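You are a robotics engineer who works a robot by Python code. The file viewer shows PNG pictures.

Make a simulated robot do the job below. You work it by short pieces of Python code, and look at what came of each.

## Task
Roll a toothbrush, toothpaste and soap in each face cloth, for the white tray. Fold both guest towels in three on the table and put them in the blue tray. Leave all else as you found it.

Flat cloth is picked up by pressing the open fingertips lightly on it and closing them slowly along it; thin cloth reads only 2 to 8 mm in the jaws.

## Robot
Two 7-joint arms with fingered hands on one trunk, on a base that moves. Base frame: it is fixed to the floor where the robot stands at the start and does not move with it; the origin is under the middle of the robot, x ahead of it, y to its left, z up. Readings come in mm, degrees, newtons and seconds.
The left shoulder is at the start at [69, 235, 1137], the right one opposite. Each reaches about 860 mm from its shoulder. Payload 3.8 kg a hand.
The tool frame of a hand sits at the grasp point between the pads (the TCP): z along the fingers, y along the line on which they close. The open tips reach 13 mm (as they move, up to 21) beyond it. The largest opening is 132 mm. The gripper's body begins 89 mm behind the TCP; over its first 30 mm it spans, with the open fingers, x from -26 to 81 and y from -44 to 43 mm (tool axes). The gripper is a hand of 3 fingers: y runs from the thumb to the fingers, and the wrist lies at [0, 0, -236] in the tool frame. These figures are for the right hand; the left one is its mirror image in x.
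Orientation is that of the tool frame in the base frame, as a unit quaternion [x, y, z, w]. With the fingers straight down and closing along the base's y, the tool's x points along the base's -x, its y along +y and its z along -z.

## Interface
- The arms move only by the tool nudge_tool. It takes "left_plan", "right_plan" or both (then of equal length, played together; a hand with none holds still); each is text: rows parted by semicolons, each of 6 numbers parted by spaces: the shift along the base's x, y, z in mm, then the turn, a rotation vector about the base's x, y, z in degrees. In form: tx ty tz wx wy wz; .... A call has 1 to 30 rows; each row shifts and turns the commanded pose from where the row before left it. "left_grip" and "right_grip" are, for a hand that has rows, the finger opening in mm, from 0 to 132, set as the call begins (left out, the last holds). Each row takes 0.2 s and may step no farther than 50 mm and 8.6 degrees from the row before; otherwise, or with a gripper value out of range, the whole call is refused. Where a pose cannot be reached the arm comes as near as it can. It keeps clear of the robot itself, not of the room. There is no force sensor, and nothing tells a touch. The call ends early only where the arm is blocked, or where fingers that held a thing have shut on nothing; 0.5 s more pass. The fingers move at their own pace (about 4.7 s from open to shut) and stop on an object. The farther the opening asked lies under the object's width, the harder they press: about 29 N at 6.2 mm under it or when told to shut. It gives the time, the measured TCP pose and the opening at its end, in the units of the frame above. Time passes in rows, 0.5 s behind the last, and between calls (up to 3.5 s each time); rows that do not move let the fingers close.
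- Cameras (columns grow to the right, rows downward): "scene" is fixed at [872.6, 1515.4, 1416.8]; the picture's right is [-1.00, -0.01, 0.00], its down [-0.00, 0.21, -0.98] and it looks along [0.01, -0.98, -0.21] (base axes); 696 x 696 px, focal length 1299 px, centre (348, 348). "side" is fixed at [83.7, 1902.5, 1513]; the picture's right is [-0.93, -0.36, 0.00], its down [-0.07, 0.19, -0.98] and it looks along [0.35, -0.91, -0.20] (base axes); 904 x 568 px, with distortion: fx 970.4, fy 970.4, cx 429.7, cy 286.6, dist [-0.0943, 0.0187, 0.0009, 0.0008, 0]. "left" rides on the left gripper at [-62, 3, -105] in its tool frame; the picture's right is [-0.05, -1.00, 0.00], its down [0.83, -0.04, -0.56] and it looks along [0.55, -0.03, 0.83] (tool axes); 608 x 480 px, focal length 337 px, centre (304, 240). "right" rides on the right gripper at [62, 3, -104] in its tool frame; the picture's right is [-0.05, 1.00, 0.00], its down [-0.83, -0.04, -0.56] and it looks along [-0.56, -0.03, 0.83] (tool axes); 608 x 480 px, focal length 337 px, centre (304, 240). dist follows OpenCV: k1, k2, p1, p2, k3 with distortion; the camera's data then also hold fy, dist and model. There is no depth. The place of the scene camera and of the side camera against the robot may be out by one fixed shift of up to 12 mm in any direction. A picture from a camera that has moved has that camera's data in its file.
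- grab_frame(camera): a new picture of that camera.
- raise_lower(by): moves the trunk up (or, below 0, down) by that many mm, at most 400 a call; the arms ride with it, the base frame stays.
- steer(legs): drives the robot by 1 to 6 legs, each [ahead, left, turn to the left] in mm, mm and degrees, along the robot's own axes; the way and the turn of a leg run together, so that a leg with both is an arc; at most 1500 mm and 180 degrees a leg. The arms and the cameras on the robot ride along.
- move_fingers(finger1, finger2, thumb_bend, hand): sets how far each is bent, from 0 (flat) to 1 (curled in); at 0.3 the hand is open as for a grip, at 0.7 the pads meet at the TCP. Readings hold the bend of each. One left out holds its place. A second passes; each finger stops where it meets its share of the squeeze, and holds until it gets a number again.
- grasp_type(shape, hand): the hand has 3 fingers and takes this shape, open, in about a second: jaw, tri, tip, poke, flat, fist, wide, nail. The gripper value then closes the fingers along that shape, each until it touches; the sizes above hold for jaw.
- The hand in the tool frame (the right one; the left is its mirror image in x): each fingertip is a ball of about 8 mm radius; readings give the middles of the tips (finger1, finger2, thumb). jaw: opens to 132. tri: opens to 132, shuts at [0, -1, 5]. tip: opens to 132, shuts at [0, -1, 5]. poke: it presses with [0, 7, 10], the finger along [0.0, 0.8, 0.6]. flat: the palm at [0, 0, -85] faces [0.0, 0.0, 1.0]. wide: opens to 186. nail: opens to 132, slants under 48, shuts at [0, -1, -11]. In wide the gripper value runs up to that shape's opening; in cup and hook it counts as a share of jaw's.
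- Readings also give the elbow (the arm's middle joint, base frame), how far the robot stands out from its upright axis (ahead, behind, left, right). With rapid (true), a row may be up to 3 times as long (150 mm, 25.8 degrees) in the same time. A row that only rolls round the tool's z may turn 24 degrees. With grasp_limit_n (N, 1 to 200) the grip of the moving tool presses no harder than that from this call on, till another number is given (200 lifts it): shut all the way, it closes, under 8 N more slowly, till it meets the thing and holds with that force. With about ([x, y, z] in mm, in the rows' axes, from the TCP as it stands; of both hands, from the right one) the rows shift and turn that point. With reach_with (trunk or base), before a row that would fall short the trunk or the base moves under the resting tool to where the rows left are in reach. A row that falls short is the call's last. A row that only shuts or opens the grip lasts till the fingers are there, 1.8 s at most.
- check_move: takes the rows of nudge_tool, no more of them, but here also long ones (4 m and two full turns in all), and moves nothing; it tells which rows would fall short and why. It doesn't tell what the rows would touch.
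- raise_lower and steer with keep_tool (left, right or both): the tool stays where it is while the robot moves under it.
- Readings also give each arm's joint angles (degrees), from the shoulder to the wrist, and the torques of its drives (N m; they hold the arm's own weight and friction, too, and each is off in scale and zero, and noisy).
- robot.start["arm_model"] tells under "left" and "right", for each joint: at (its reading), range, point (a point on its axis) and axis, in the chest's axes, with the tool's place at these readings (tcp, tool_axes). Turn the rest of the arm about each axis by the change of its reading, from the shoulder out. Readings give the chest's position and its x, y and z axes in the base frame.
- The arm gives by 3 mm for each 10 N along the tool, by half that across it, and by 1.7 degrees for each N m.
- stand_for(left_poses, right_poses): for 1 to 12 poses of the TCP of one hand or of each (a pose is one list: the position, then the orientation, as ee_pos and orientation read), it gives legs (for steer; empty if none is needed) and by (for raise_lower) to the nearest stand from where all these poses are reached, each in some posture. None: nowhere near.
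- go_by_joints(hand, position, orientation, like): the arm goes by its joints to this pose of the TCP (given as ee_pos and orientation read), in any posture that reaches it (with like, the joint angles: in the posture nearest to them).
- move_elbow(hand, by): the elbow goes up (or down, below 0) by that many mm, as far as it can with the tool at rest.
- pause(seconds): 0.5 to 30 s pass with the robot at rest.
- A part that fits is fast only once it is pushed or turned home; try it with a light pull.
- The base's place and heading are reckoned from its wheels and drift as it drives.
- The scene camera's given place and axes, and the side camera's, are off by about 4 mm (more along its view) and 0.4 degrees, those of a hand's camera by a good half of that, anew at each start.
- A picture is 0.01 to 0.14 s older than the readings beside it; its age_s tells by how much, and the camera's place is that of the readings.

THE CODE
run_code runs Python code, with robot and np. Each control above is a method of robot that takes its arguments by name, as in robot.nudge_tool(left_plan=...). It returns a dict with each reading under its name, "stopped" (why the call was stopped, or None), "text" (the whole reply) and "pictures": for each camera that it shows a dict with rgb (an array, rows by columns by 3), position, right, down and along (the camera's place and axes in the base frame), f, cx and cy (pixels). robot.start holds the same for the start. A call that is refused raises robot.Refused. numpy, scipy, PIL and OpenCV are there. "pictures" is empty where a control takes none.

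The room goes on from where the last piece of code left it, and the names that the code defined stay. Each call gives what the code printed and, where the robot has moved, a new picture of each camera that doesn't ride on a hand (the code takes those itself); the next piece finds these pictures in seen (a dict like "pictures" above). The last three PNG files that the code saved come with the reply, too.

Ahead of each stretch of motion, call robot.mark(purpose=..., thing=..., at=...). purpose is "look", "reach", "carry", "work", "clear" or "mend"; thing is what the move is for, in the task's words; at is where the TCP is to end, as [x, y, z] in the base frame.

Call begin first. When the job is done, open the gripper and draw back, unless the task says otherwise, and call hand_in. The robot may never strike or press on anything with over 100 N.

Request:
begin()

```text
The code runs in /workdir/runs/start0.
time: 0.0
left_ee_pos: [522.3, 154.7, 986.0]
left_orientation: [0.002, 1.0, -0.001, -0.002]
left_finger_gap: 131.9
left_shape: jaw
left_bend: [0.3, 0.3, 0.3]
left_fingertips: [[-12.1, 73.9, 4.8], [11.8, 73.5, 5.3], [0.3, -75.8, 3.5]]
left_joint angles: [105.8, 58.2, -66.2, 93.3, -82.6, 97.8, -30.6]
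left_joint torques: [15.6, 5.37, 7.33, 0.14, 0.08, -0.17, -0.05]
left_elbow: [349.1, 394.1, 1178.2]
right_ee_pos: [410.8, -233.7, 1286.3]
right_orientation: [0.002, 1.0, -0.004, -0.003]
right_finger_gap: 131.9
right_shape: jaw
right_bend: [0.3, 0.3, 0.3]
right_fingertips: [[12.5, 73.8, 4.4], [-11.9, 73.6, 4.9], [0.6, -74.5, 4.8]]
right_joint angles: [163.1, 71.5, -101.5, 81.4, 132.3, -115.4, -43.6]
right_joint torques: [10.9, -2.42, 4.22, -3.5, -0.05, 0.1, 0.11]
right_elbow: [215.0, -406.0, 1378.9]
trunk travel left (down, up): [-424.0, 57.0]
robot x, y, heading: [-1.6, -1.3, -0.0]
stands out: [610.0, 280.0, 460.0, 480.0]
chest position: [23.5, -0.0, 1127.2]
chest axes: [[0.9386, 0.0, -0.3451], [0.0, 1.0, 0.0], [0.3451, 0.0, 0.9386]]
at 0 s; pictures: scene, side
```

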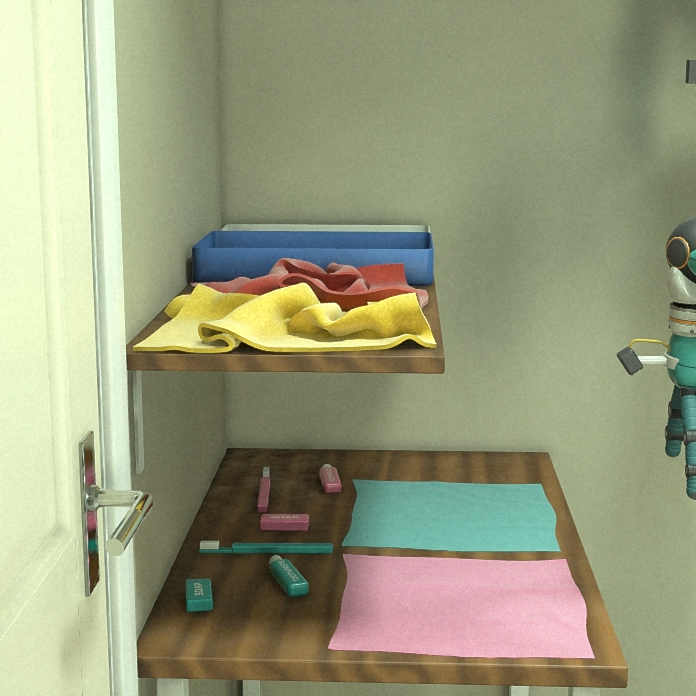

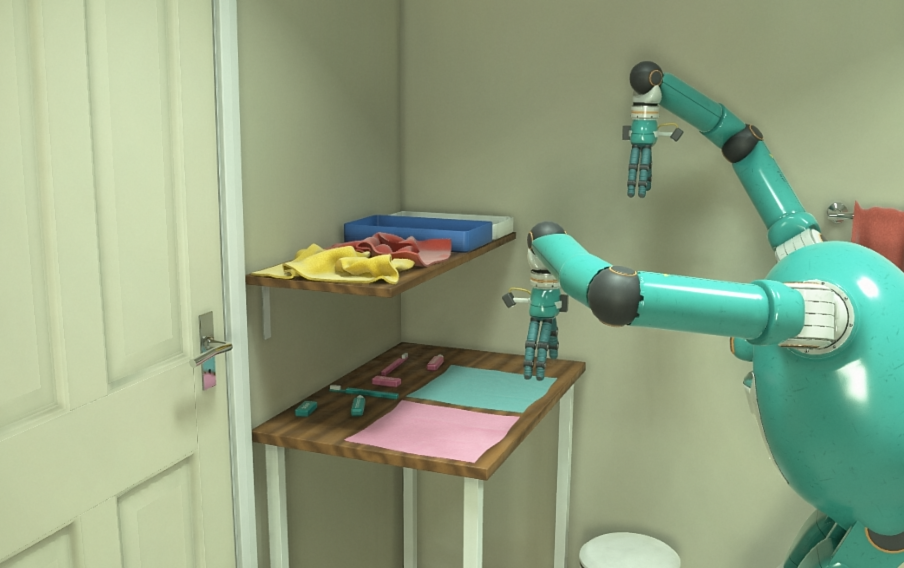

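```python
import numpy as np, cv2, json
from PIL import Image
print(robot.start.keys())
print(robot.start['arm_model'])
P={}
for c in ['scene','side','left','right']:
    r=robot.grab_frame(camera=c)
    print(r.keys(), r['text'][:600])
    p=r['pictures'][c]
    P[c]=p
    print({k:v for k,v in p.items() if k!='rgb'})
    Image.fromarray(p['rgb']).save(f'{c}0.png')
Image.fromarray(P['left']['rgb']).resize((1216,960),Image.LANCZOS).save('l.png')
Image.fromarray(P['right']['rgb']).resize((1216,960),Image.LANCZOS).save('r.png')
Image.fromarray(P['scene']['rgb'][400:696,100:696]).resize((1788,888),Image.LANCZOS).save('s.png')
```

```text
dict_keys(['stopped', 'text', 'time', 'left_ee_pos', 'left_orientation', 'left_finger_gap', 'left_shape', 'left_bend', 'left_fingertips', 'left_joint angles', 'left_joint torques', 'left_elbow', 'right_ee_pos', 'right_orientation', 'right_finger_gap', 'right_shape', 'right_bend', 'right_fingertips', 'right_joint angles', 'right_joint torques', 'right_elbow', 'trunk travel left (down, up)', 'robot x, y, heading', 'stands out', 'chest position', 'chest axes', 'pictures', 'arm_model'])
{'left': {'at': [105.8, 58.24, -66.19, 93.3, -82.56, 97.81, -30.64], 'range': [[-66.0, 170.0], [-23.0, 147.0], [-147.0, 147.0], [2.0, 144.0], [-164.0, 164.0], [-115.0, 115.0], [-172.0, 172.0]], 'point': [[20.0, 173.9, 0.0], [39.6, 235.2, 24.8], [109.8, 290.0, 62.5], [287.4, 393.6, 160.2], [350.2, 327.7, 200.9], [436.3, 154.9, 261.7], [455.1, 154.8, 210.0]], 'axis': [[0.0, -0.9553, -0.2955], [-0.2723, -0.2844, 0.9192], [-0.7256, -0.5667, -0.3903], [0.5043, -0.0521, -0.862], [-0.4256, 0.8535, -0.3006], [0.8103, 0.5073, 0.2932], [-0.3412, 0.0018, 0.94]], 'slides': [False, False, False, False, False, False, False], 'tcp': [516.9, 154.5, 39.6], 'tool_axes': [[-0.94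, 0.0027, -0.3412], [0.0031, 1.0, -0.0007], [0.3412, -0.0018, -0.94]]}, 'right': {'at': [163.11, 71.5, -101.53, 81.39, 132.3, -115.44, -43.65], 'range': [[-66.0, 170.0], [-23.0, 147.0], [-147.0, 147.0], [2.0, 144.0], [-164.0, 164.0], [-115.0, 115.0], [-172.0, 172.0]], 'point': [[20.0, -173.9, 0.0], [25.9, -231.1, 38.1], [42.3, -290.2, 112.9], [93.1, -405.8, 302.3], [138.4, -364.7, 381.1], [228.0, -232.4, 505.2], [246.8, -232.7, 453.5]], 'axis': [[0.0, -0.9553, 0.2955], [0.9569, -0.0859, -0.2776], [0.1695, -0.6109, 0.7733], [-0.8904, 0.2414, 0.3859], [0.443, 0.654, 0.6132], [0.6764, -0.6927, 0.2501], [0.341, -0.0065, -0.9401]], 'slides': [False, False, False, False, False, False, False], 'tcp': [308.6, -233.9, 283.0], 'tool_axes': [[-0.9401, 0.0035, -0.341], [0.0055, 1.0, -0.0049], [0.341, -0.0065, -0.9401]]}}
dict_keys(['stopped', 'text', 'taken', 'pictures']) taken
{'position': array([ 872.6, 1515.4, 1416.8]), 'right': array([-0.9999, -0.0148,  0.    ]), 'down': array([-0.0031,  0.2117, -0.9773]), 'along': array([ 0.0145, -0.9772, -0.2117]), 'f': 1298.8, 'cx': 348.0, 'cy': 348.0, 'age_s': 0.076}
dict_keys(['stopped', 'text', 'taken', 'pictures']) taken
{'position': array([  83.7, 1902.5, 1513. ]), 'right': array([-0.9321, -0.3622,  0.    ]), 'down': array([-0.0739,  0.1901, -0.979 ]), 'along': array([ 0.3545, -0.9125, -0.2039]), 'f': 970.4, 'cx': 429.7, 'cy': 286.6, 'fy': 970.4, 'dist': array([-0.0943,  0.0187,  0.0009,  0.0008,  0.    ]), 'model': 'radial', 'age_s': 0.06}
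dict_keys(['stopped', 'text', 'taken', 'pictures']) taken
{'position': array([ 584.3,  158.7, 1090. ]), 'right': array([ 0.0491, -0.9988,  0.001 ]), 'down': array([-0.8281, -0.0401,  0.5591]), 'along': array([-0.5583, -0.0282, -0.8291]), 'f': 337.1, 'cx': 304.0, 'cy': 240.0, 'age_s': 0.03}
dict_keys(['stopped', 'text', 'taken', 'pictures']) taken
{'position': array([ 348.4, -229.6, 1392.5]), 'right': array([ 0.0557,  0.9985, -0.0061]), 'down': array([ 0.833 , -0.0432,  0.5515]), 'along': array([ 0.5505, -0.0357, -0.8342]), 'f': 337.1, 'cx': 304.0, 'cy': 240.0, 'age_s': 0.039}
at 0 s; pictures: l.png, r.png, s.png
```

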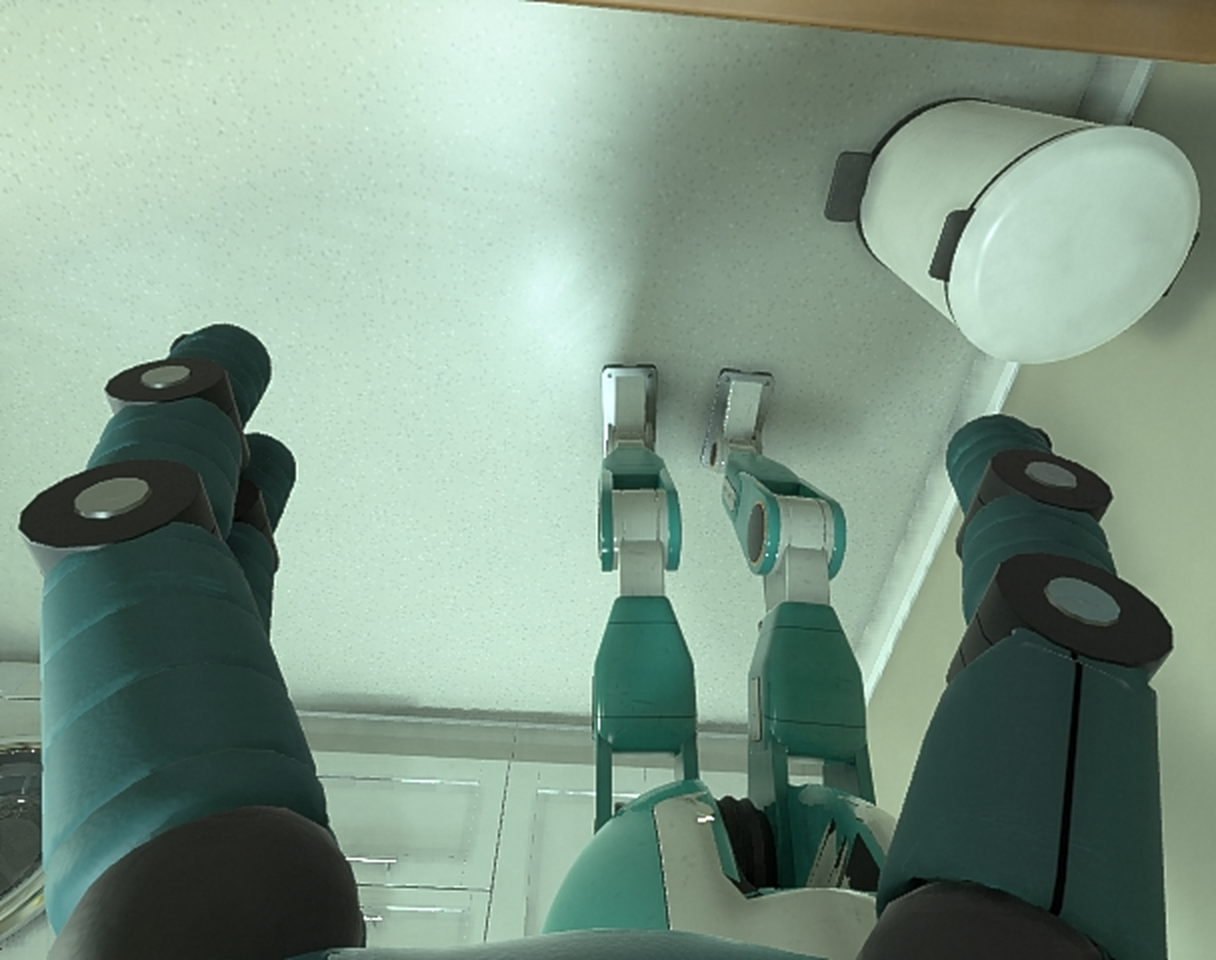

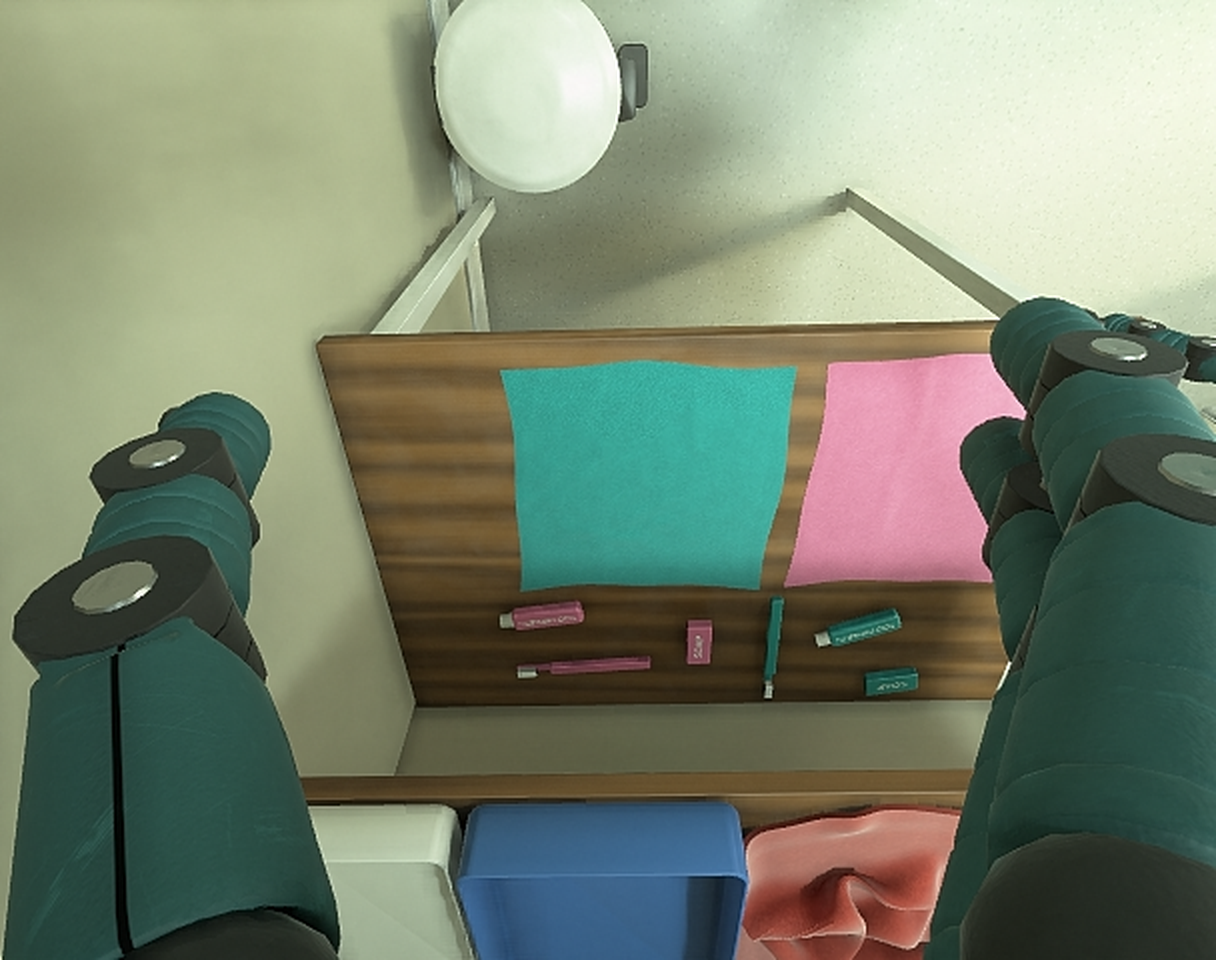

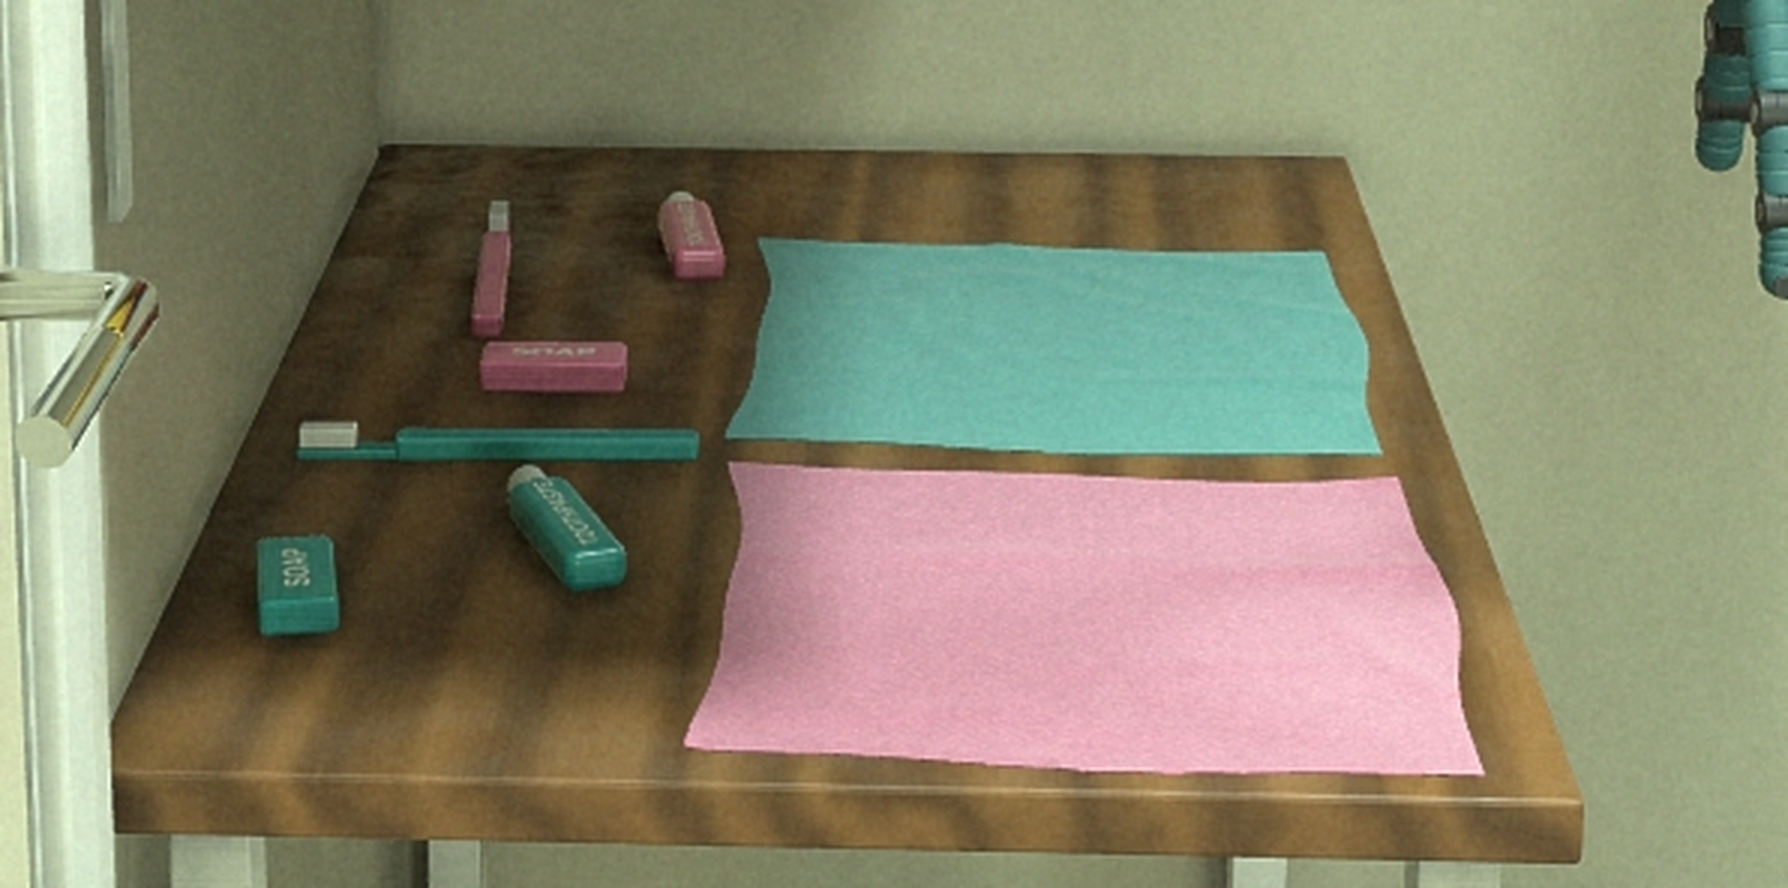

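```python
from scipy.spatial.transform import Rotation as Rot
from scipy.optimize import least_squares
def ray(p,u,v):
    if 'dist' in p and p.get('dist') is not None:
        K=np.array([[p['f'],0,p['cx']],[0,p.get('fy',p['f']),p['cy']],[0,0,1.]])
        x,y=cv2.undistortPoints(np.array([[[u,v]]],float),K,np.array(p['dist'],float))[0,0]
    else:
        x,y=(u-p['cx'])/p['f'],(v-p['cy'])/p['f']
    d=x*np.array(p['right'])+y*np.array(p['down'])+np.array(p['along'])
    return np.array(p['position'],float),d/np.linalg.norm(d)
def proj(p,X):
    X=np.atleast_2d(np.array(X,float))-np.array(p['position'])
    x=X@np.array(p['right']);y=X@np.array(p['down']);z=X@np.array(p['along'])
    x=x/z;y=y/z
    if 'dist' in p and p.get('dist') is not None:
        k1,k2,p1,p2,k3=p['dist'];r2=x*x+y*y
        s=1+k1*r2+k2*r2**2+k3*r2**3
        x,y=x*s+2*p1*x*y+p2*(r2+2*x*x),y*s+p1*(r2+2*y*y)+2*p2*x*y
    return np.squeeze(np.stack([x*p['f']+p['cx'],y*p.get('fy',p['f'])+p['cy']],1))
def onz(p,u,v,z):
    o,d=ray(p,u,v);return o+d*(z-o[2])/d[2]
def tri(*obs):
    A=np.zeros((3,3));b=np.zeros(3)
    for p,u,v in obs:
        o,d=ray(p,u,v);M=np.eye(3)-np.outer(d,d);A+=M;b+=M@o
    X=np.linalg.solve(A,b)
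    return X.round(1),[ (proj(p,X)-[u,v]).round(1) for p,u,v in obs]
def crop(p,x0,y0,x1,y1,s,name,grid=20):
    im=Image.fromarray(p['rgb'][y0:y1,x0:x1]).resize(((x1-x0)*s,(y1-y0)*s),Image.BICUBIC)
    a=np.array(im).copy()
    if grid:
        for x in range((x0//grid+1)*grid,x1,grid):
            cv2.line(a,(int((x-x0)*s),0),(int((x-x0)*s),8),(255,0,0),1);cv2.putText(a,str(x),(int((x-x0)*s)-12,20),0,0.4,(255,0,0),1)
        for y in range((y0//grid+1)*grid,y1,grid):
            cv2.line(a,(0,int((y-y0)*s)),(8,int((y-y0)*s)),(255,0,0),1);cv2.putText(a,str(y),(10,int((y-y0)*s)+4),0,0.4,(255,0,0),1)
    Image.fromarray(a).save(name)
np.set_printoptions(suppress=True,precision=1,linewidth=160)
crop(P['side'],240,330,600,500,5,'a.png')
crop(P['side'],230,190,530,320,6,'b.png')
crop(P['scene'],110,200,460,390,5,'c.png')
```

```text
at 0 s; pictures: a.png, b.png, c.png
```

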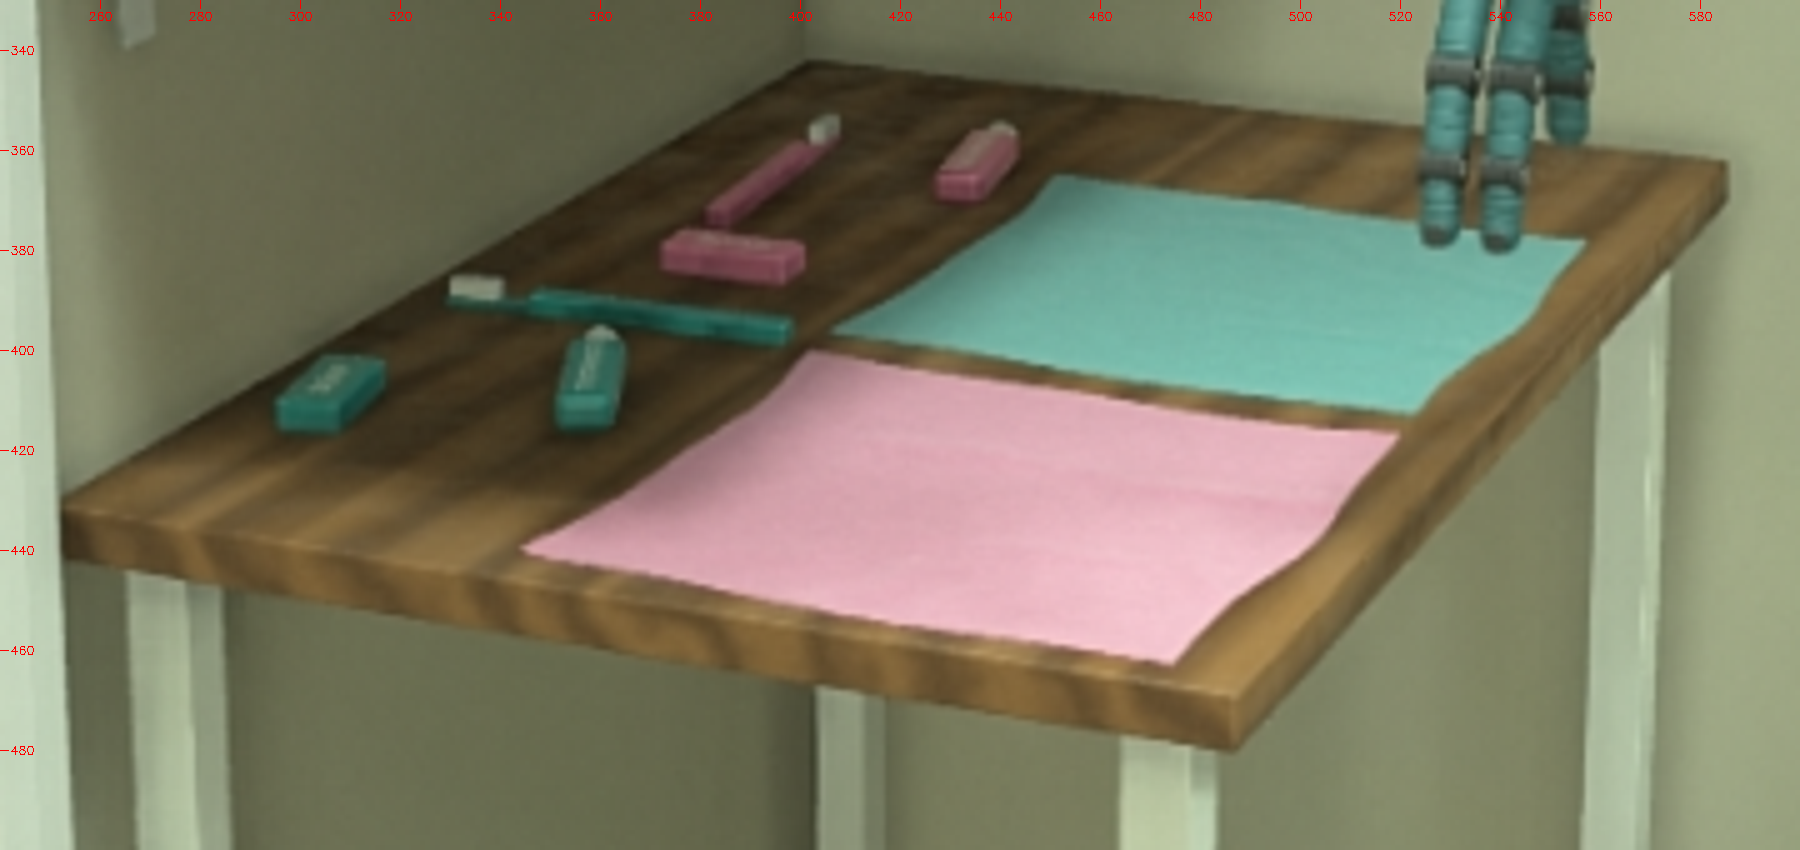

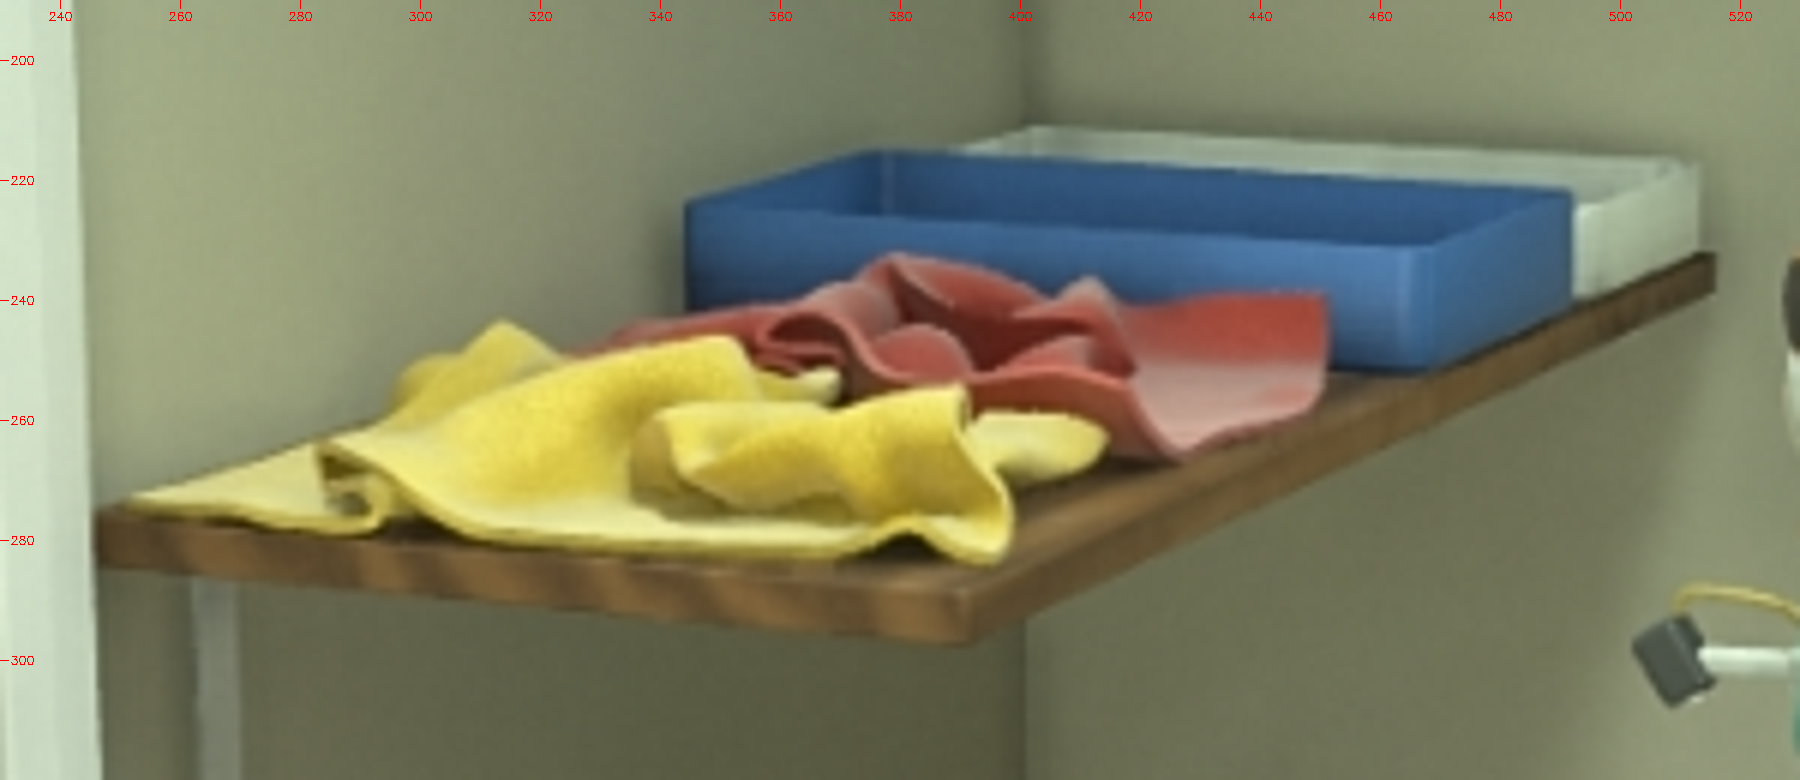

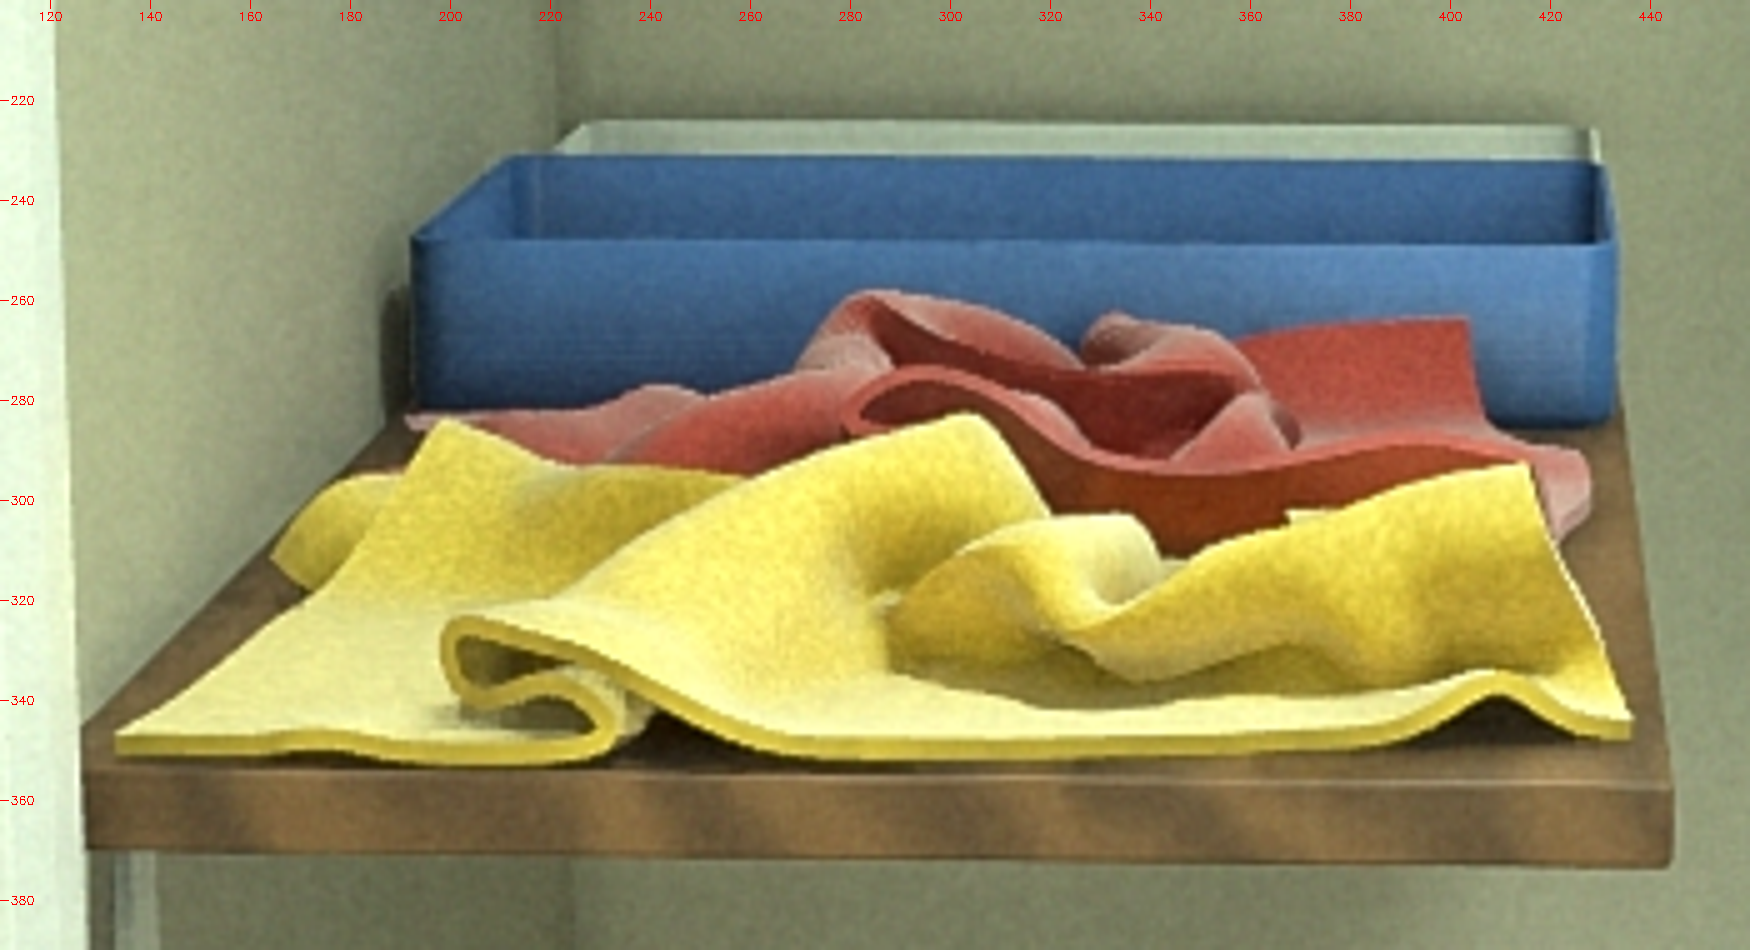

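```python
S,D,R=P['scene'],P['side'],P['right']
s=lambda x,y:(S,100+x/3,400+y/3)
d=lambda x,y:(D,240+x/5,330+y/5)
r_=lambda x,y:(R,x/2,y/2)
print('teal far-right',tri(s(758,238),d(1056,176),r_(523,590)))
print('teal near-right',tri(s(1326,252),d(1586,240),r_(501,370)))
print('teal near-left',tri(s(1382,454),d(1415,413),r_(797,367)))
print('teal far-left',tri(s(726,438),d(830,333),r_(758,589)))
print('pink far-right',tri(s(728,462),d(808,350),r_(785,586)))
print('pink near-right',tri(s(1397,477),d(1400,433),r_(829,364)))
print('pink near-left',tri(s(1484,774),d(1172,664)))
print('pink far-left',tri(s(684,745),d(521,548)))
print('table near right',tri(s(1345,157),d(1727,161),r_(318,345)))
print('table far right',tri(s(380,145),d(806,60),r_(415,707)))
print('table near left',tri(s(1582,801),d(1237,697)))
s2=lambda x,y:(S,110+x/5,200+y/5)
d2=lambda x,y:(D,230+x/6,190+y/6)
print('shelf near left top',tri(s2(1672,786),d2(968,592)))
print('shelf near left bot',tri(s2(1670,867),d2(968,645)))
print('shelf far left top',tri(s2(85,770),d2(100,517)))
print('blue near left top',tri(s2(1610,245),d2(1425,247),r_(745,878)))
print('blue near right top',tri(s2(1600,162),d2(1568,192),r_(463,880)))
print('blue far left top',tri(s2(414,237),d2(688,205)))
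print('blue far right top',tri(s2(515,155),d2(875,152)))
print('white near right top',tri(s2(1595,128),d2(1695,162)))
print('white far right top',tri(s2(590,121),d2(1035,127)))
print('yellow far left',tri(s2(117,740),d2(130,498)))
print('yellow near left',tri(s2(1632,725),d2(1000,555)))
print('red corner',tri(s2(1467,320),d2(1326,295)))
```

```text
teal far-right (array([ 895.9, -362.9,  803.4]), [array([-1.7,  2. ]), array([3.1, 0.6]), array([0.6, 2.9])])
teal near-right (array([ 612.4, -347.4,  805. ]), [array([-2. ,  0.4]), array([3.3, 0.5]), array([1.2, 2.8])])
teal near-left (array([623.2, -69. , 804.9]), [array([-1.,  1.]), array([2.5, 0.4]), array([0.5, 2.4])])
teal far-left (array([907.2, -85.5, 802.6]), [array([-2.4,  2.2]), array([3.2, 0.5]), array([0.8, 2.3])])
pink far-right (array([905. , -54.3, 803.5]), [array([-1.8,  2.3]), array([3.3, 0.9]), array([0.8, 2.9])])
pink near-right (array([621.4, -39.5, 805.7]), [array([-1.2,  1.2]), array([2.6, 0.3]), array([0.6, 2.4])])
pink near-left (array([633.2, 251.8, 809.9]), [array([-0.1,  1.8]), array([ 0.3, -1. ])])
pink far-left (array([912.8, 243.3, 815. ]), [array([-0.2,  1.6]), array([ 0.3, -0.8])])
table near right (array([ 579.1, -514.2,  804. ]), [array([-1.1,  0.4]), array([2.8, 0.3]), array([1.3, 3. ])])
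table far right (array([1107.7, -538.7,  799.2]), [array([-2.8,  1.6]), array([3.6, 1. ]), array([0.6, 2.8])])
table near left (array([602. , 267.4, 807.3]), [array([-0.1,  2. ]), array([ 0.3, -1.1])])
shelf near left top (array([ 796.3,  267.3, 1137.6]), [array([-0. , -0.2]), array([0.1, 0. ])])
shelf near left bot (array([ 796.4,  267.2, 1120.9]), [array([-0. ,  0.1]), array([ 0.1, -0.1])])
shelf far left top (array([1108.3,  272.6, 1140.7]), [array([-0.1,  0.1]), array([ 0.1, -0.1])])
blue near left top (array([ 791. , -169.2, 1183.3]), [array([-2.3,  0.8]), array([2.2, 1.3]), array([1.4, 4.1])])
blue near right top (array([ 787.2, -344.3, 1182.6]), [array([-3.4,  1.1]), array([3.1, 0.9]), array([1.4, 4. ])])
blue far left top (array([1098.2, -151.4, 1188.7]), [array([-0.1, -0.4]), array([0.1, 0.1])])
blue far right top (array([1091.1, -315. , 1189.7]), [array([-0.1, -0.4]), array([0.1, 0.1])])
white near right top (array([ 778.1, -469.5, 1180.4]), [array([-0.1, -1. ]), array([0.1, 0.5])])
white far right top (array([1087.3, -479.7, 1180.3]), [array([-0.1, -0.6]), array([0.1, 0.3])])
yellow far left (array([1104. ,  260.5, 1144.7]), [array([-0.1, -0.4]), array([0. , 0.2])])
yellow near left (array([ 802.2,  227.9, 1141.5]), [array([-0. , -0.2]), array([0.1, 0.1])])
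red corner (array([ 825.9, -141.3, 1169.4]), [array([-0.1, -0.5]), array([0.1, 0.2])])
at 0 s; pictures: none, as the robot has not moved
```

```python
crop(P['side'],500,30,720,400,4,'a.png')
crop(P['scene'],600,320,696,520,6,'b.png',10)
crop(P['right'],230,280,480,360,7,'c.png',10)
st=robot.start
def tips(st,h):
    Rm=Rot.from_quat(st[h+'_orientation']).as_matrix()
    return np.array(st[h+'_ee_pos'])+np.array(st[h+'_fingertips'])@Rm.T
for h in ['left','right']:
    print(tips(st,h)); print(proj(D,tips(st,h))); print(proj(S,tips(st,h)))
```

```text
[[534.7 228.5 981. ]
 [510.8 228.2 980.6]
 [521.7  78.9 982.7]]
[[530.  378. ]
 [542.6 379.5]
 [556.5 357.1]]
[[692.7 497.2]
 [715.8 497.6]
 [672.3 453.7]]
[[ 398.6 -159.9 1281.4]
 [ 423.  -160.2 1280.7]
 [ 409.9 -308.2 1282.1]]
[[644.3 197.4]
 [632.8 197.2]
 [649.6 190. ]]
[[738.5 175.1]
 [719.2 175.6]
 [700.6 165.8]]
at 0 s; pictures: a.png, b.png, c.png
```

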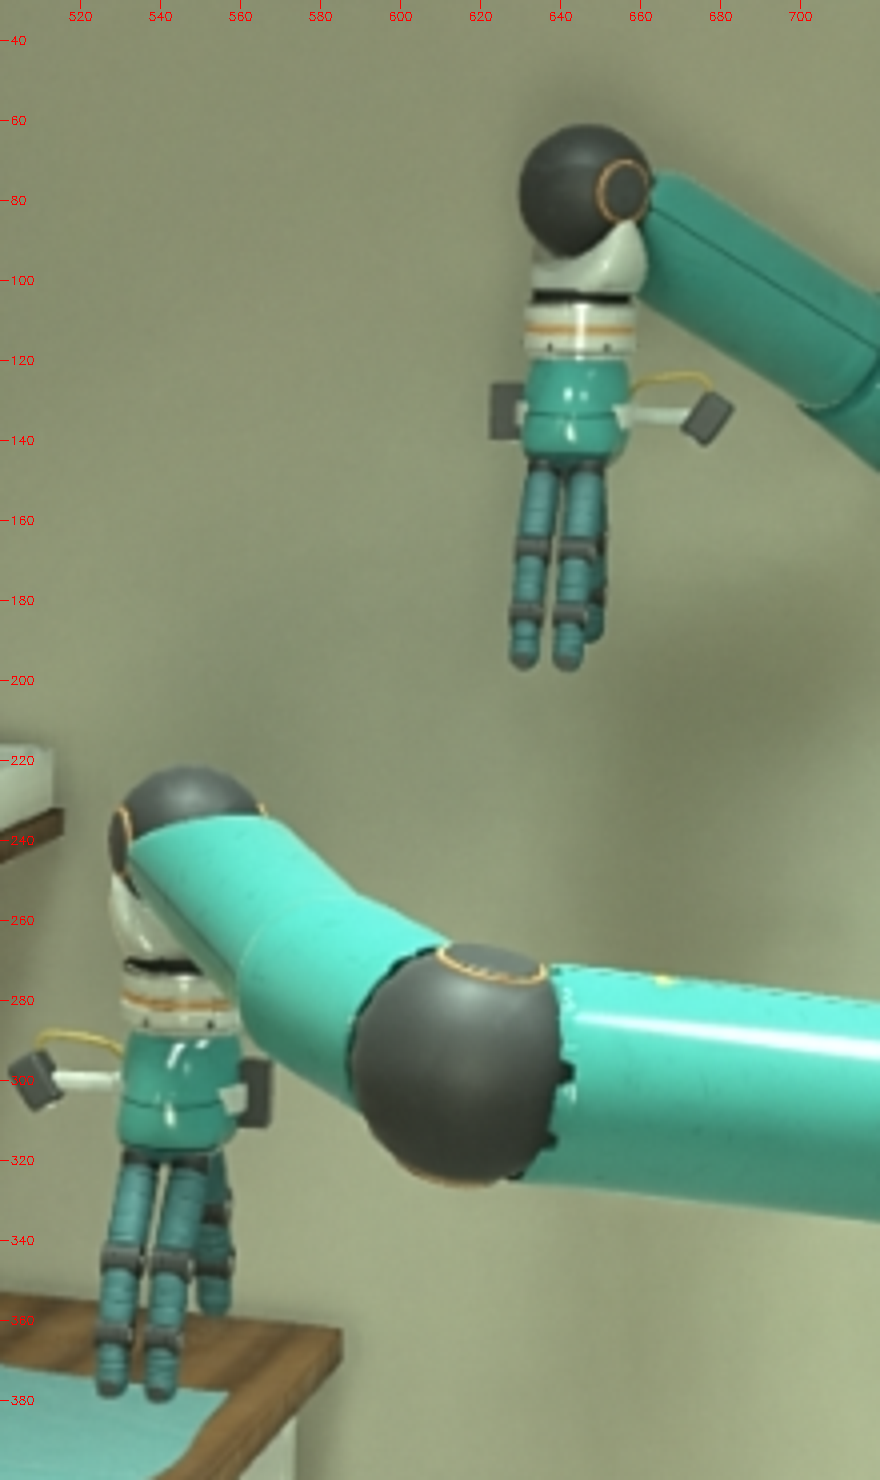

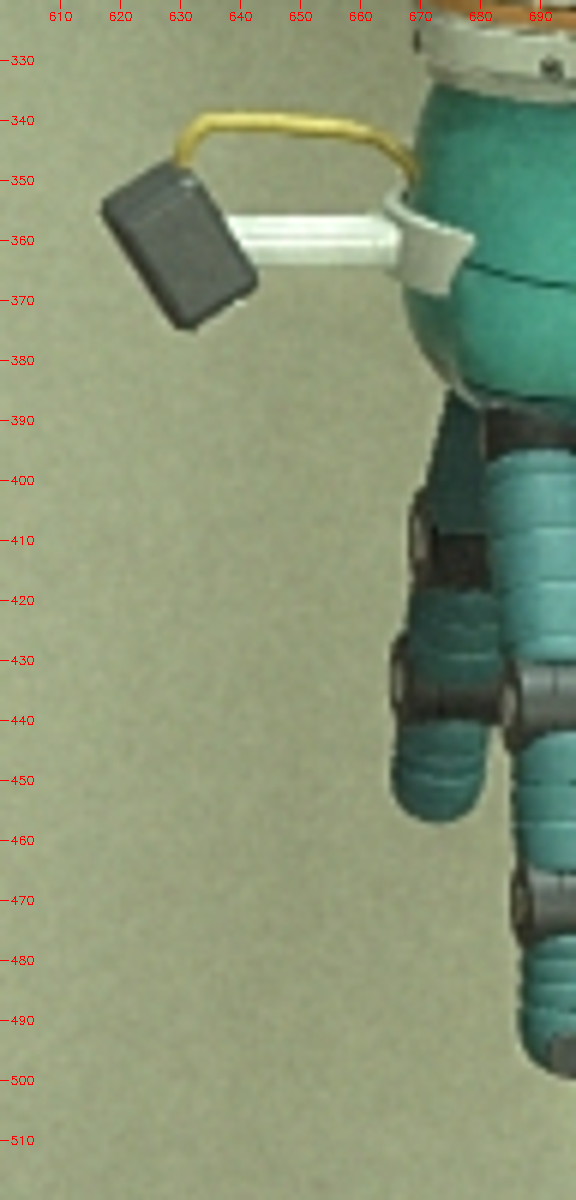

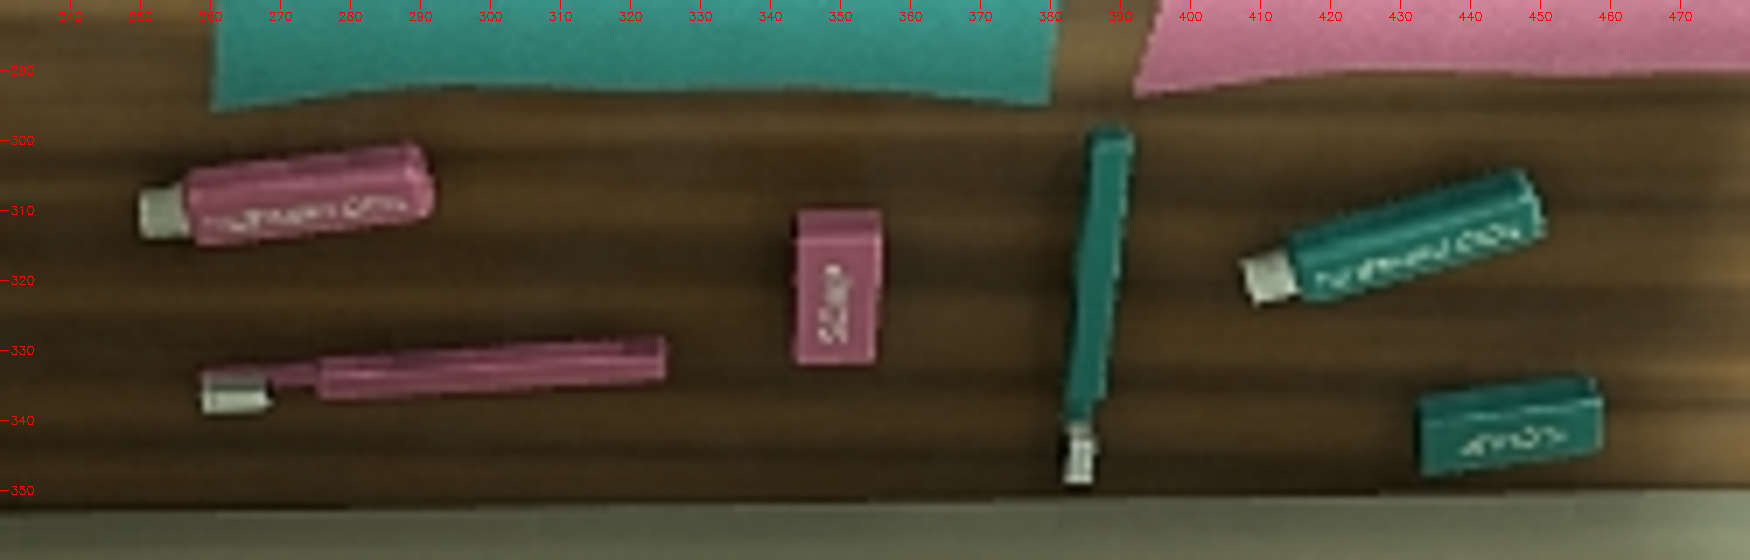

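```python
def adj(p,t,w):
    q=dict(p);Rm=Rot.from_rotvec(np.radians(w)).as_matrix()
    q['position']=np.array(p['position'])+t
    for k in ['right','down','along']: q[k]=Rm@np.array(p[k])
    return q
sS=lambda x,y:('S',100+x/3,400+y/3); sD=lambda x,y:('D',240+x/5,330+y/5); sR=lambda x,y:('R',x/2,y/2)
sS2=lambda x,y:('S',110+x/5,200+y/5); sD2=lambda x,y:('D',230+x/6,190+y/6); sR2=lambda x,y:('R',230+x/7,280+y/7)
pts={ # name:(obs,plane)
'tFR':([sS(758,238),sD(1056,176),sR2(211,110)],'c'),
'tNR':([sS(1326,252),sD(1586,240),sR(501,370)],'c'),
'tNL':([sS(1382,454),sD(1415,413),sR(797,367)],'c'),
'tFL':([sS(726,438),sD(830,333),sR2(1049,104)],'c'),
'pFR':([sS(728,462),sD(808,350),sR2(1133,96)],'c'),
'pNR':([sS(1397,477),sD(1400,433),sR(829,364)],'c'),
'pNL':([sS(1484,774),sD(1172,664)],'c'),
'pFL':([sS(684,745),sD(521,548)],'c'),
'TNR':([sS(1345,157),sD(1727,161),sR(318,345)],'t'),
'TFR':([sS(380,145),sD(806,60),sR(415,707)],'t'),
'TNL':([sS(1582,801),sD(1237,697)],'t'),
'shNL':([sS2(1672,786),sD2(968,592)],'s'),
'shFL':([sS2(85,770),sD2(100,517)],'s'),
'shNLb':([sS2(1670,867),sD2(968,645)],None),
'yFL':([sS2(117,740),sD2(130,498)],None),
'redc':([sS2(1467,320),sD2(1326,295)],None),
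}
TL,TR=tips(st,'left'),tips(st,'right')
known=[('D',528,375.2,TL[0],0),('D',540,376.5,TL[1],0),('D',553.7,355.5,TL[2],0),('S',672.8,449.7,TL[2],0),('S',694.7,491.7,TL[0],0),
('D',642,194.2,TR[0],1),('D',631,193.7,TR[1],1),('D',647.7,187.5,TR[2],1)]
names=list(pts)
cam0={'S':S,'D':D,'R':R}
X0=np.array([tri(*[(cam0[c],u,v) for c,u,v in pts[n][0]])[0] for n in names])
def unpack(x):
    sh=x[0:3];eL=x[21:24];eR=x[24:27]
    return {'S':adj(S,sh+x[3:6],x[6:9]),'D':adj(D,sh+x[9:12],x[12:15]),'R':adj(R,eR+x[15:18],x[18:21])},eL,eR
def res(x):
    C,eL,eR=unpack(x);X=x[29:].reshape(-1,3);o=[x[0:3]/6,x[3:6]/3,x[6:9]/0.3,x[9:12]/3,x[12:15]/0.3,x[15:18]/1.5,x[18:21]/0.25,eL/2,eR/2]
    for n,Xi in zip(names,X):
        for c,u,v in pts[n][0]: o.append((proj(C[c],Xi)-[u,v])/0.5)
        pl=pts[n][1]
        if pl=='c':o.append([(Xi[2]-x[27]-1.5)/0.5])
        if pl=='t':o.append([(Xi[2]-x[27])/0.7])
        if pl=='s':o.append([(Xi[2]-x[28])/0.7])
    for c,u,v,Xk,i in known: o.append((proj(C[c],Xk+(eR if i else eL))-[u,v])/0.6)
    return np.concatenate(o)
x0=np.concatenate([np.zeros(27),[803,1138],X0.ravel()])
sol=least_squares(res,x0);x=sol.x
np.set_printoptions(precision=2)
print(sol.cost,x[:29])
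C,eL,eR=unpack(x)
for n,Xi in zip(names,x[29:].reshape(-1,3)):print(n,Xi.round(1))
CAL={'scene':(x[0:3]+x[3:6],x[6:9]),'side':(x[0:3]+x[9:12],x[12:15])}
ZT=x[27]
```

```text
17.4511507234471 [   5.27    6.27   -5.68   -1.32    4.4     0.21   -0.11   -0.04   -0.01    2.64   -2.83   -1.63   -0.08    0.05   -0.38    0.91   -0.31   -0.54   -0.1
   -0.24    0.11    0.56    0.52   -0.72   -1.15   -1.22    1.35  797.69 1129.17]
tFR [ 897.8 -369.9  799.1]
tNR [ 612.3 -352.   799.2]
tNL [623.9 -70.8 799.2]
tFL [908.4 -85.9 799.2]
pFR [907.1 -57.6 799.2]
pNR [622.1 -41.4 799.6]
pNL [633.4 241.4 799. ]
pFL [917.9 222.2 799.3]
TNR [ 579.  -521.2  797.8]
TFR [1108.5 -542.1  797.1]
TNL [602.  258.7 797.2]
shNL [ 798.6  252.9 1129. ]
shFL [1119.3  245.1 1129.4]
shNLb [ 798.8  252.3 1111.9]
yFL [1114.6  233.8 1133.5]
redc [ 828.7 -167.5 1160.8]
at 0 s; pictures: none, as the robot has not moved
```

```python
np.set_printoptions(precision=1)
Sc,Dc,Rc=C['S'],C['D'],C['R']
def cal(p,name): return adj(p,*CAL[name])
s=lambda x,y:(Sc,100+x/3,400+y/3)
d=lambda x,y:(Dc,240+x/5,330+y/5)
r2=lambda x,y:(Rc,230+x/7,280+y/7)
s2=lambda x,y:(Sc,110+x/5,200+y/5)
d2=lambda x,y:(Dc,230+x/6,190+y/6)
r_=lambda x,y:(Rc,x/2,y/2)
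print('pink soap top near-left',tri(s(627,364),r2(880,233)), 'far-left',tri(s(482,364),r2(875,362)))
print('pink soap bottom',onz(*s(627,391),ZT),onz(*s(482,391),ZT),onz(*r2(798,211),ZT),onz(*r2(881,211),ZT))
print('teal soap',tri(s(338,594),r2(1603,394)),tri(s(260,597),r2(1601,449)),tri(s(258,538),r2(1423,474)),tri(s(333,535),r2(1421,415)))
print('teal brush',onz(*s(698,460),ZT),onz(*s(298,459),ZT),onz(*s(398,460),ZT),tri(s(698,436),r2(1131,146)),tri(s(300,427),r2(1092,483)),onz(*r2(1092,127),ZT),onz(*r2(1131,127),ZT))
print('pink brush',tri(s(500,318),r2(666,358)),tri(s(473,318),r2(666,379)),tri(s(491,201),r2(204,413)),onz(*r2(665,337),ZT),onz(*r2(204,371),ZT))
print('teal paste',tri(s(596,567),r2(1533,202)),tri(s(523,478),r2(1246,282)))
print('pink paste',tri(s(700,263),r2(422,180)),tri(s(678,203),r2(140,213)))
print('blue',tri(s2(1610,245),d2(1425,247),r_(745,878)),tri(s2(1600,162),d2(1568,192),r_(463,880)))
print(onz(*s2(414,237),1178),onz(*d2(688,205),1178))
print('blue bottom',onz(*r_(740,806),1129),onz(*r_(470,806),1129),'white',onz(*r_(455,808),1129))
print('white near left top',onz(*r_(450,865),1170))
print('white near right top',tri(s2(1595,128),d2(1695,162)),tri(s2(590,121),d2(1035,127)))
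L=P['left']
print('bin',tri((Rc,264,46),(L,537,122),(Dc,630,552)))
print('feet',onz(L,315,183,0),onz(L,373,186,0))
for uv in [(745,380),(731,345),(752,420),(790,495),(785,560)]:
    o,dd=ray(Dc,*uv);print(uv,o+dd*(0-o[1])/dd[1],o+dd*(120-o[1])/dd[1])
```

```text
pink soap top near-left (array([ 954.1, -143. ,  812.7]), [array([0.1, 0.1]), array([0. , 0.1])]) far-left (array([1019.7, -142.7,  812.6]), [array([0. , 0.1]), array([0., 0.])])
pink soap bottom [ 954.7 -149.4  797.7] [1020.5 -148.5  797.7] [ 957.2 -169.8  797.7] [ 958.5 -140.6  797.7]
teal soap (array([1052.3,  122.5,  812.4]), [array([1.3, 1.5]), array([-0.1,  0.9])]) (array([1081.9,  127.4,  813.2]), [array([1.2, 1.5]), array([-0.1,  0.9])]) (array([1092.2,   64. ,  812.4]), [array([0.5, 0.6]), array([-0. ,  0.3])]) (array([1062.1,   58.9,  811. ]), [array([1. , 1.2]), array([-0.1,  0.8])])
teal brush [920.2 -63.9 797.7] [1093.3  -62.9  797.7] [1049.9  -62.3  797.7] (array([919.7, -59.5, 810. ]), [array([0.2, 0.2]), array([-0. ,  0.2])]) (array([1091. ,  -59.4,  813. ]), [array([0.3, 0.5]), array([-0. ,  0.3])]) [921.6 -69.9 797.7] [922.3 -56.6 797.7]
pink brush (array([1017.6, -217.8,  808.9]), [array([-0.2, -0.2]), array([ 0. , -0.2])]) (array([1030.1, -218.1,  808.4]), [array([-0.,  0.]), array([0., 0.])]) (array([1035.1, -388.3,  812.9]), [array([-0.2, -0.2]), array([ 0.1, -0.1])]) [1019.7 -217.8  797.7] [1030.3 -389.6  797.7]
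teal paste (array([955.8,  81.4, 807.9]), [array([0.7, 0.7]), array([-0.1,  0.5])]) (array([991.1, -12.4, 808.1]), [array([0.8, 0.8]), array([-0.1,  0.6])])
pink paste (array([ 925.2, -299.6,  808.9]), [array([0. , 0.1]), array([0. , 0.1])]) (array([ 938.6, -399.2,  807.8]), [array([0.4, 0.4]), array([-0.1,  0.4])])
blue (array([ 790.8, -171.4, 1180.8]), [array([ 0.3, -0.4]), array([-0.2,  0. ]), array([-0.2, -0.5])]) (array([ 786.8, -347.2, 1180.3]), [array([-0.9,  0. ]), array([ 0.5, -0.4]), array([ 0.5, -0.7])])
[1110.1 -200.8 1178. ] [1110.  -192.2 1178. ]
blue bottom [ 800.3 -165.8 1129. ] [ 792.6 -353.5 1129. ] white [ 794.7 -364.5 1129. ]
white near left top [ 790.4 -358.8 1170. ]
white near right top (array([ 779.6, -505.4, 1172.1]), [array([-0.1, -0.3]), array([0.1, 0.1])]) (array([1097.3, -527.6, 1170.6]), [array([-0. ,  0.2]), array([ 0.1, -0.2])])
bin (array([ 413.2, -346.8,  363.9]), [array([0.8, 1.2]), array([1.8, 2.4]), array([-0.6,  1.5])])
feet [92.6 95.   0. ] [  91.1 -109.8    0. ]
(745, 380) [156.3   0.  946.1] [152.3 120.  981.3]
(731, 345) [ 187.6    0.  1014. ] [ 181.5  120.  1045. ]
(752, 420) [137.3   0.  865.9] [134.4 120.  906.1]
(790, 495) [ 53.1   0.  719.2] [ 55.5 120.  768.7]
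(785, 560) [ 50.5   0.  578.4] [ 53.1 120.  636.8]
at 0 s; pictures: none, as the robot has not moved
```

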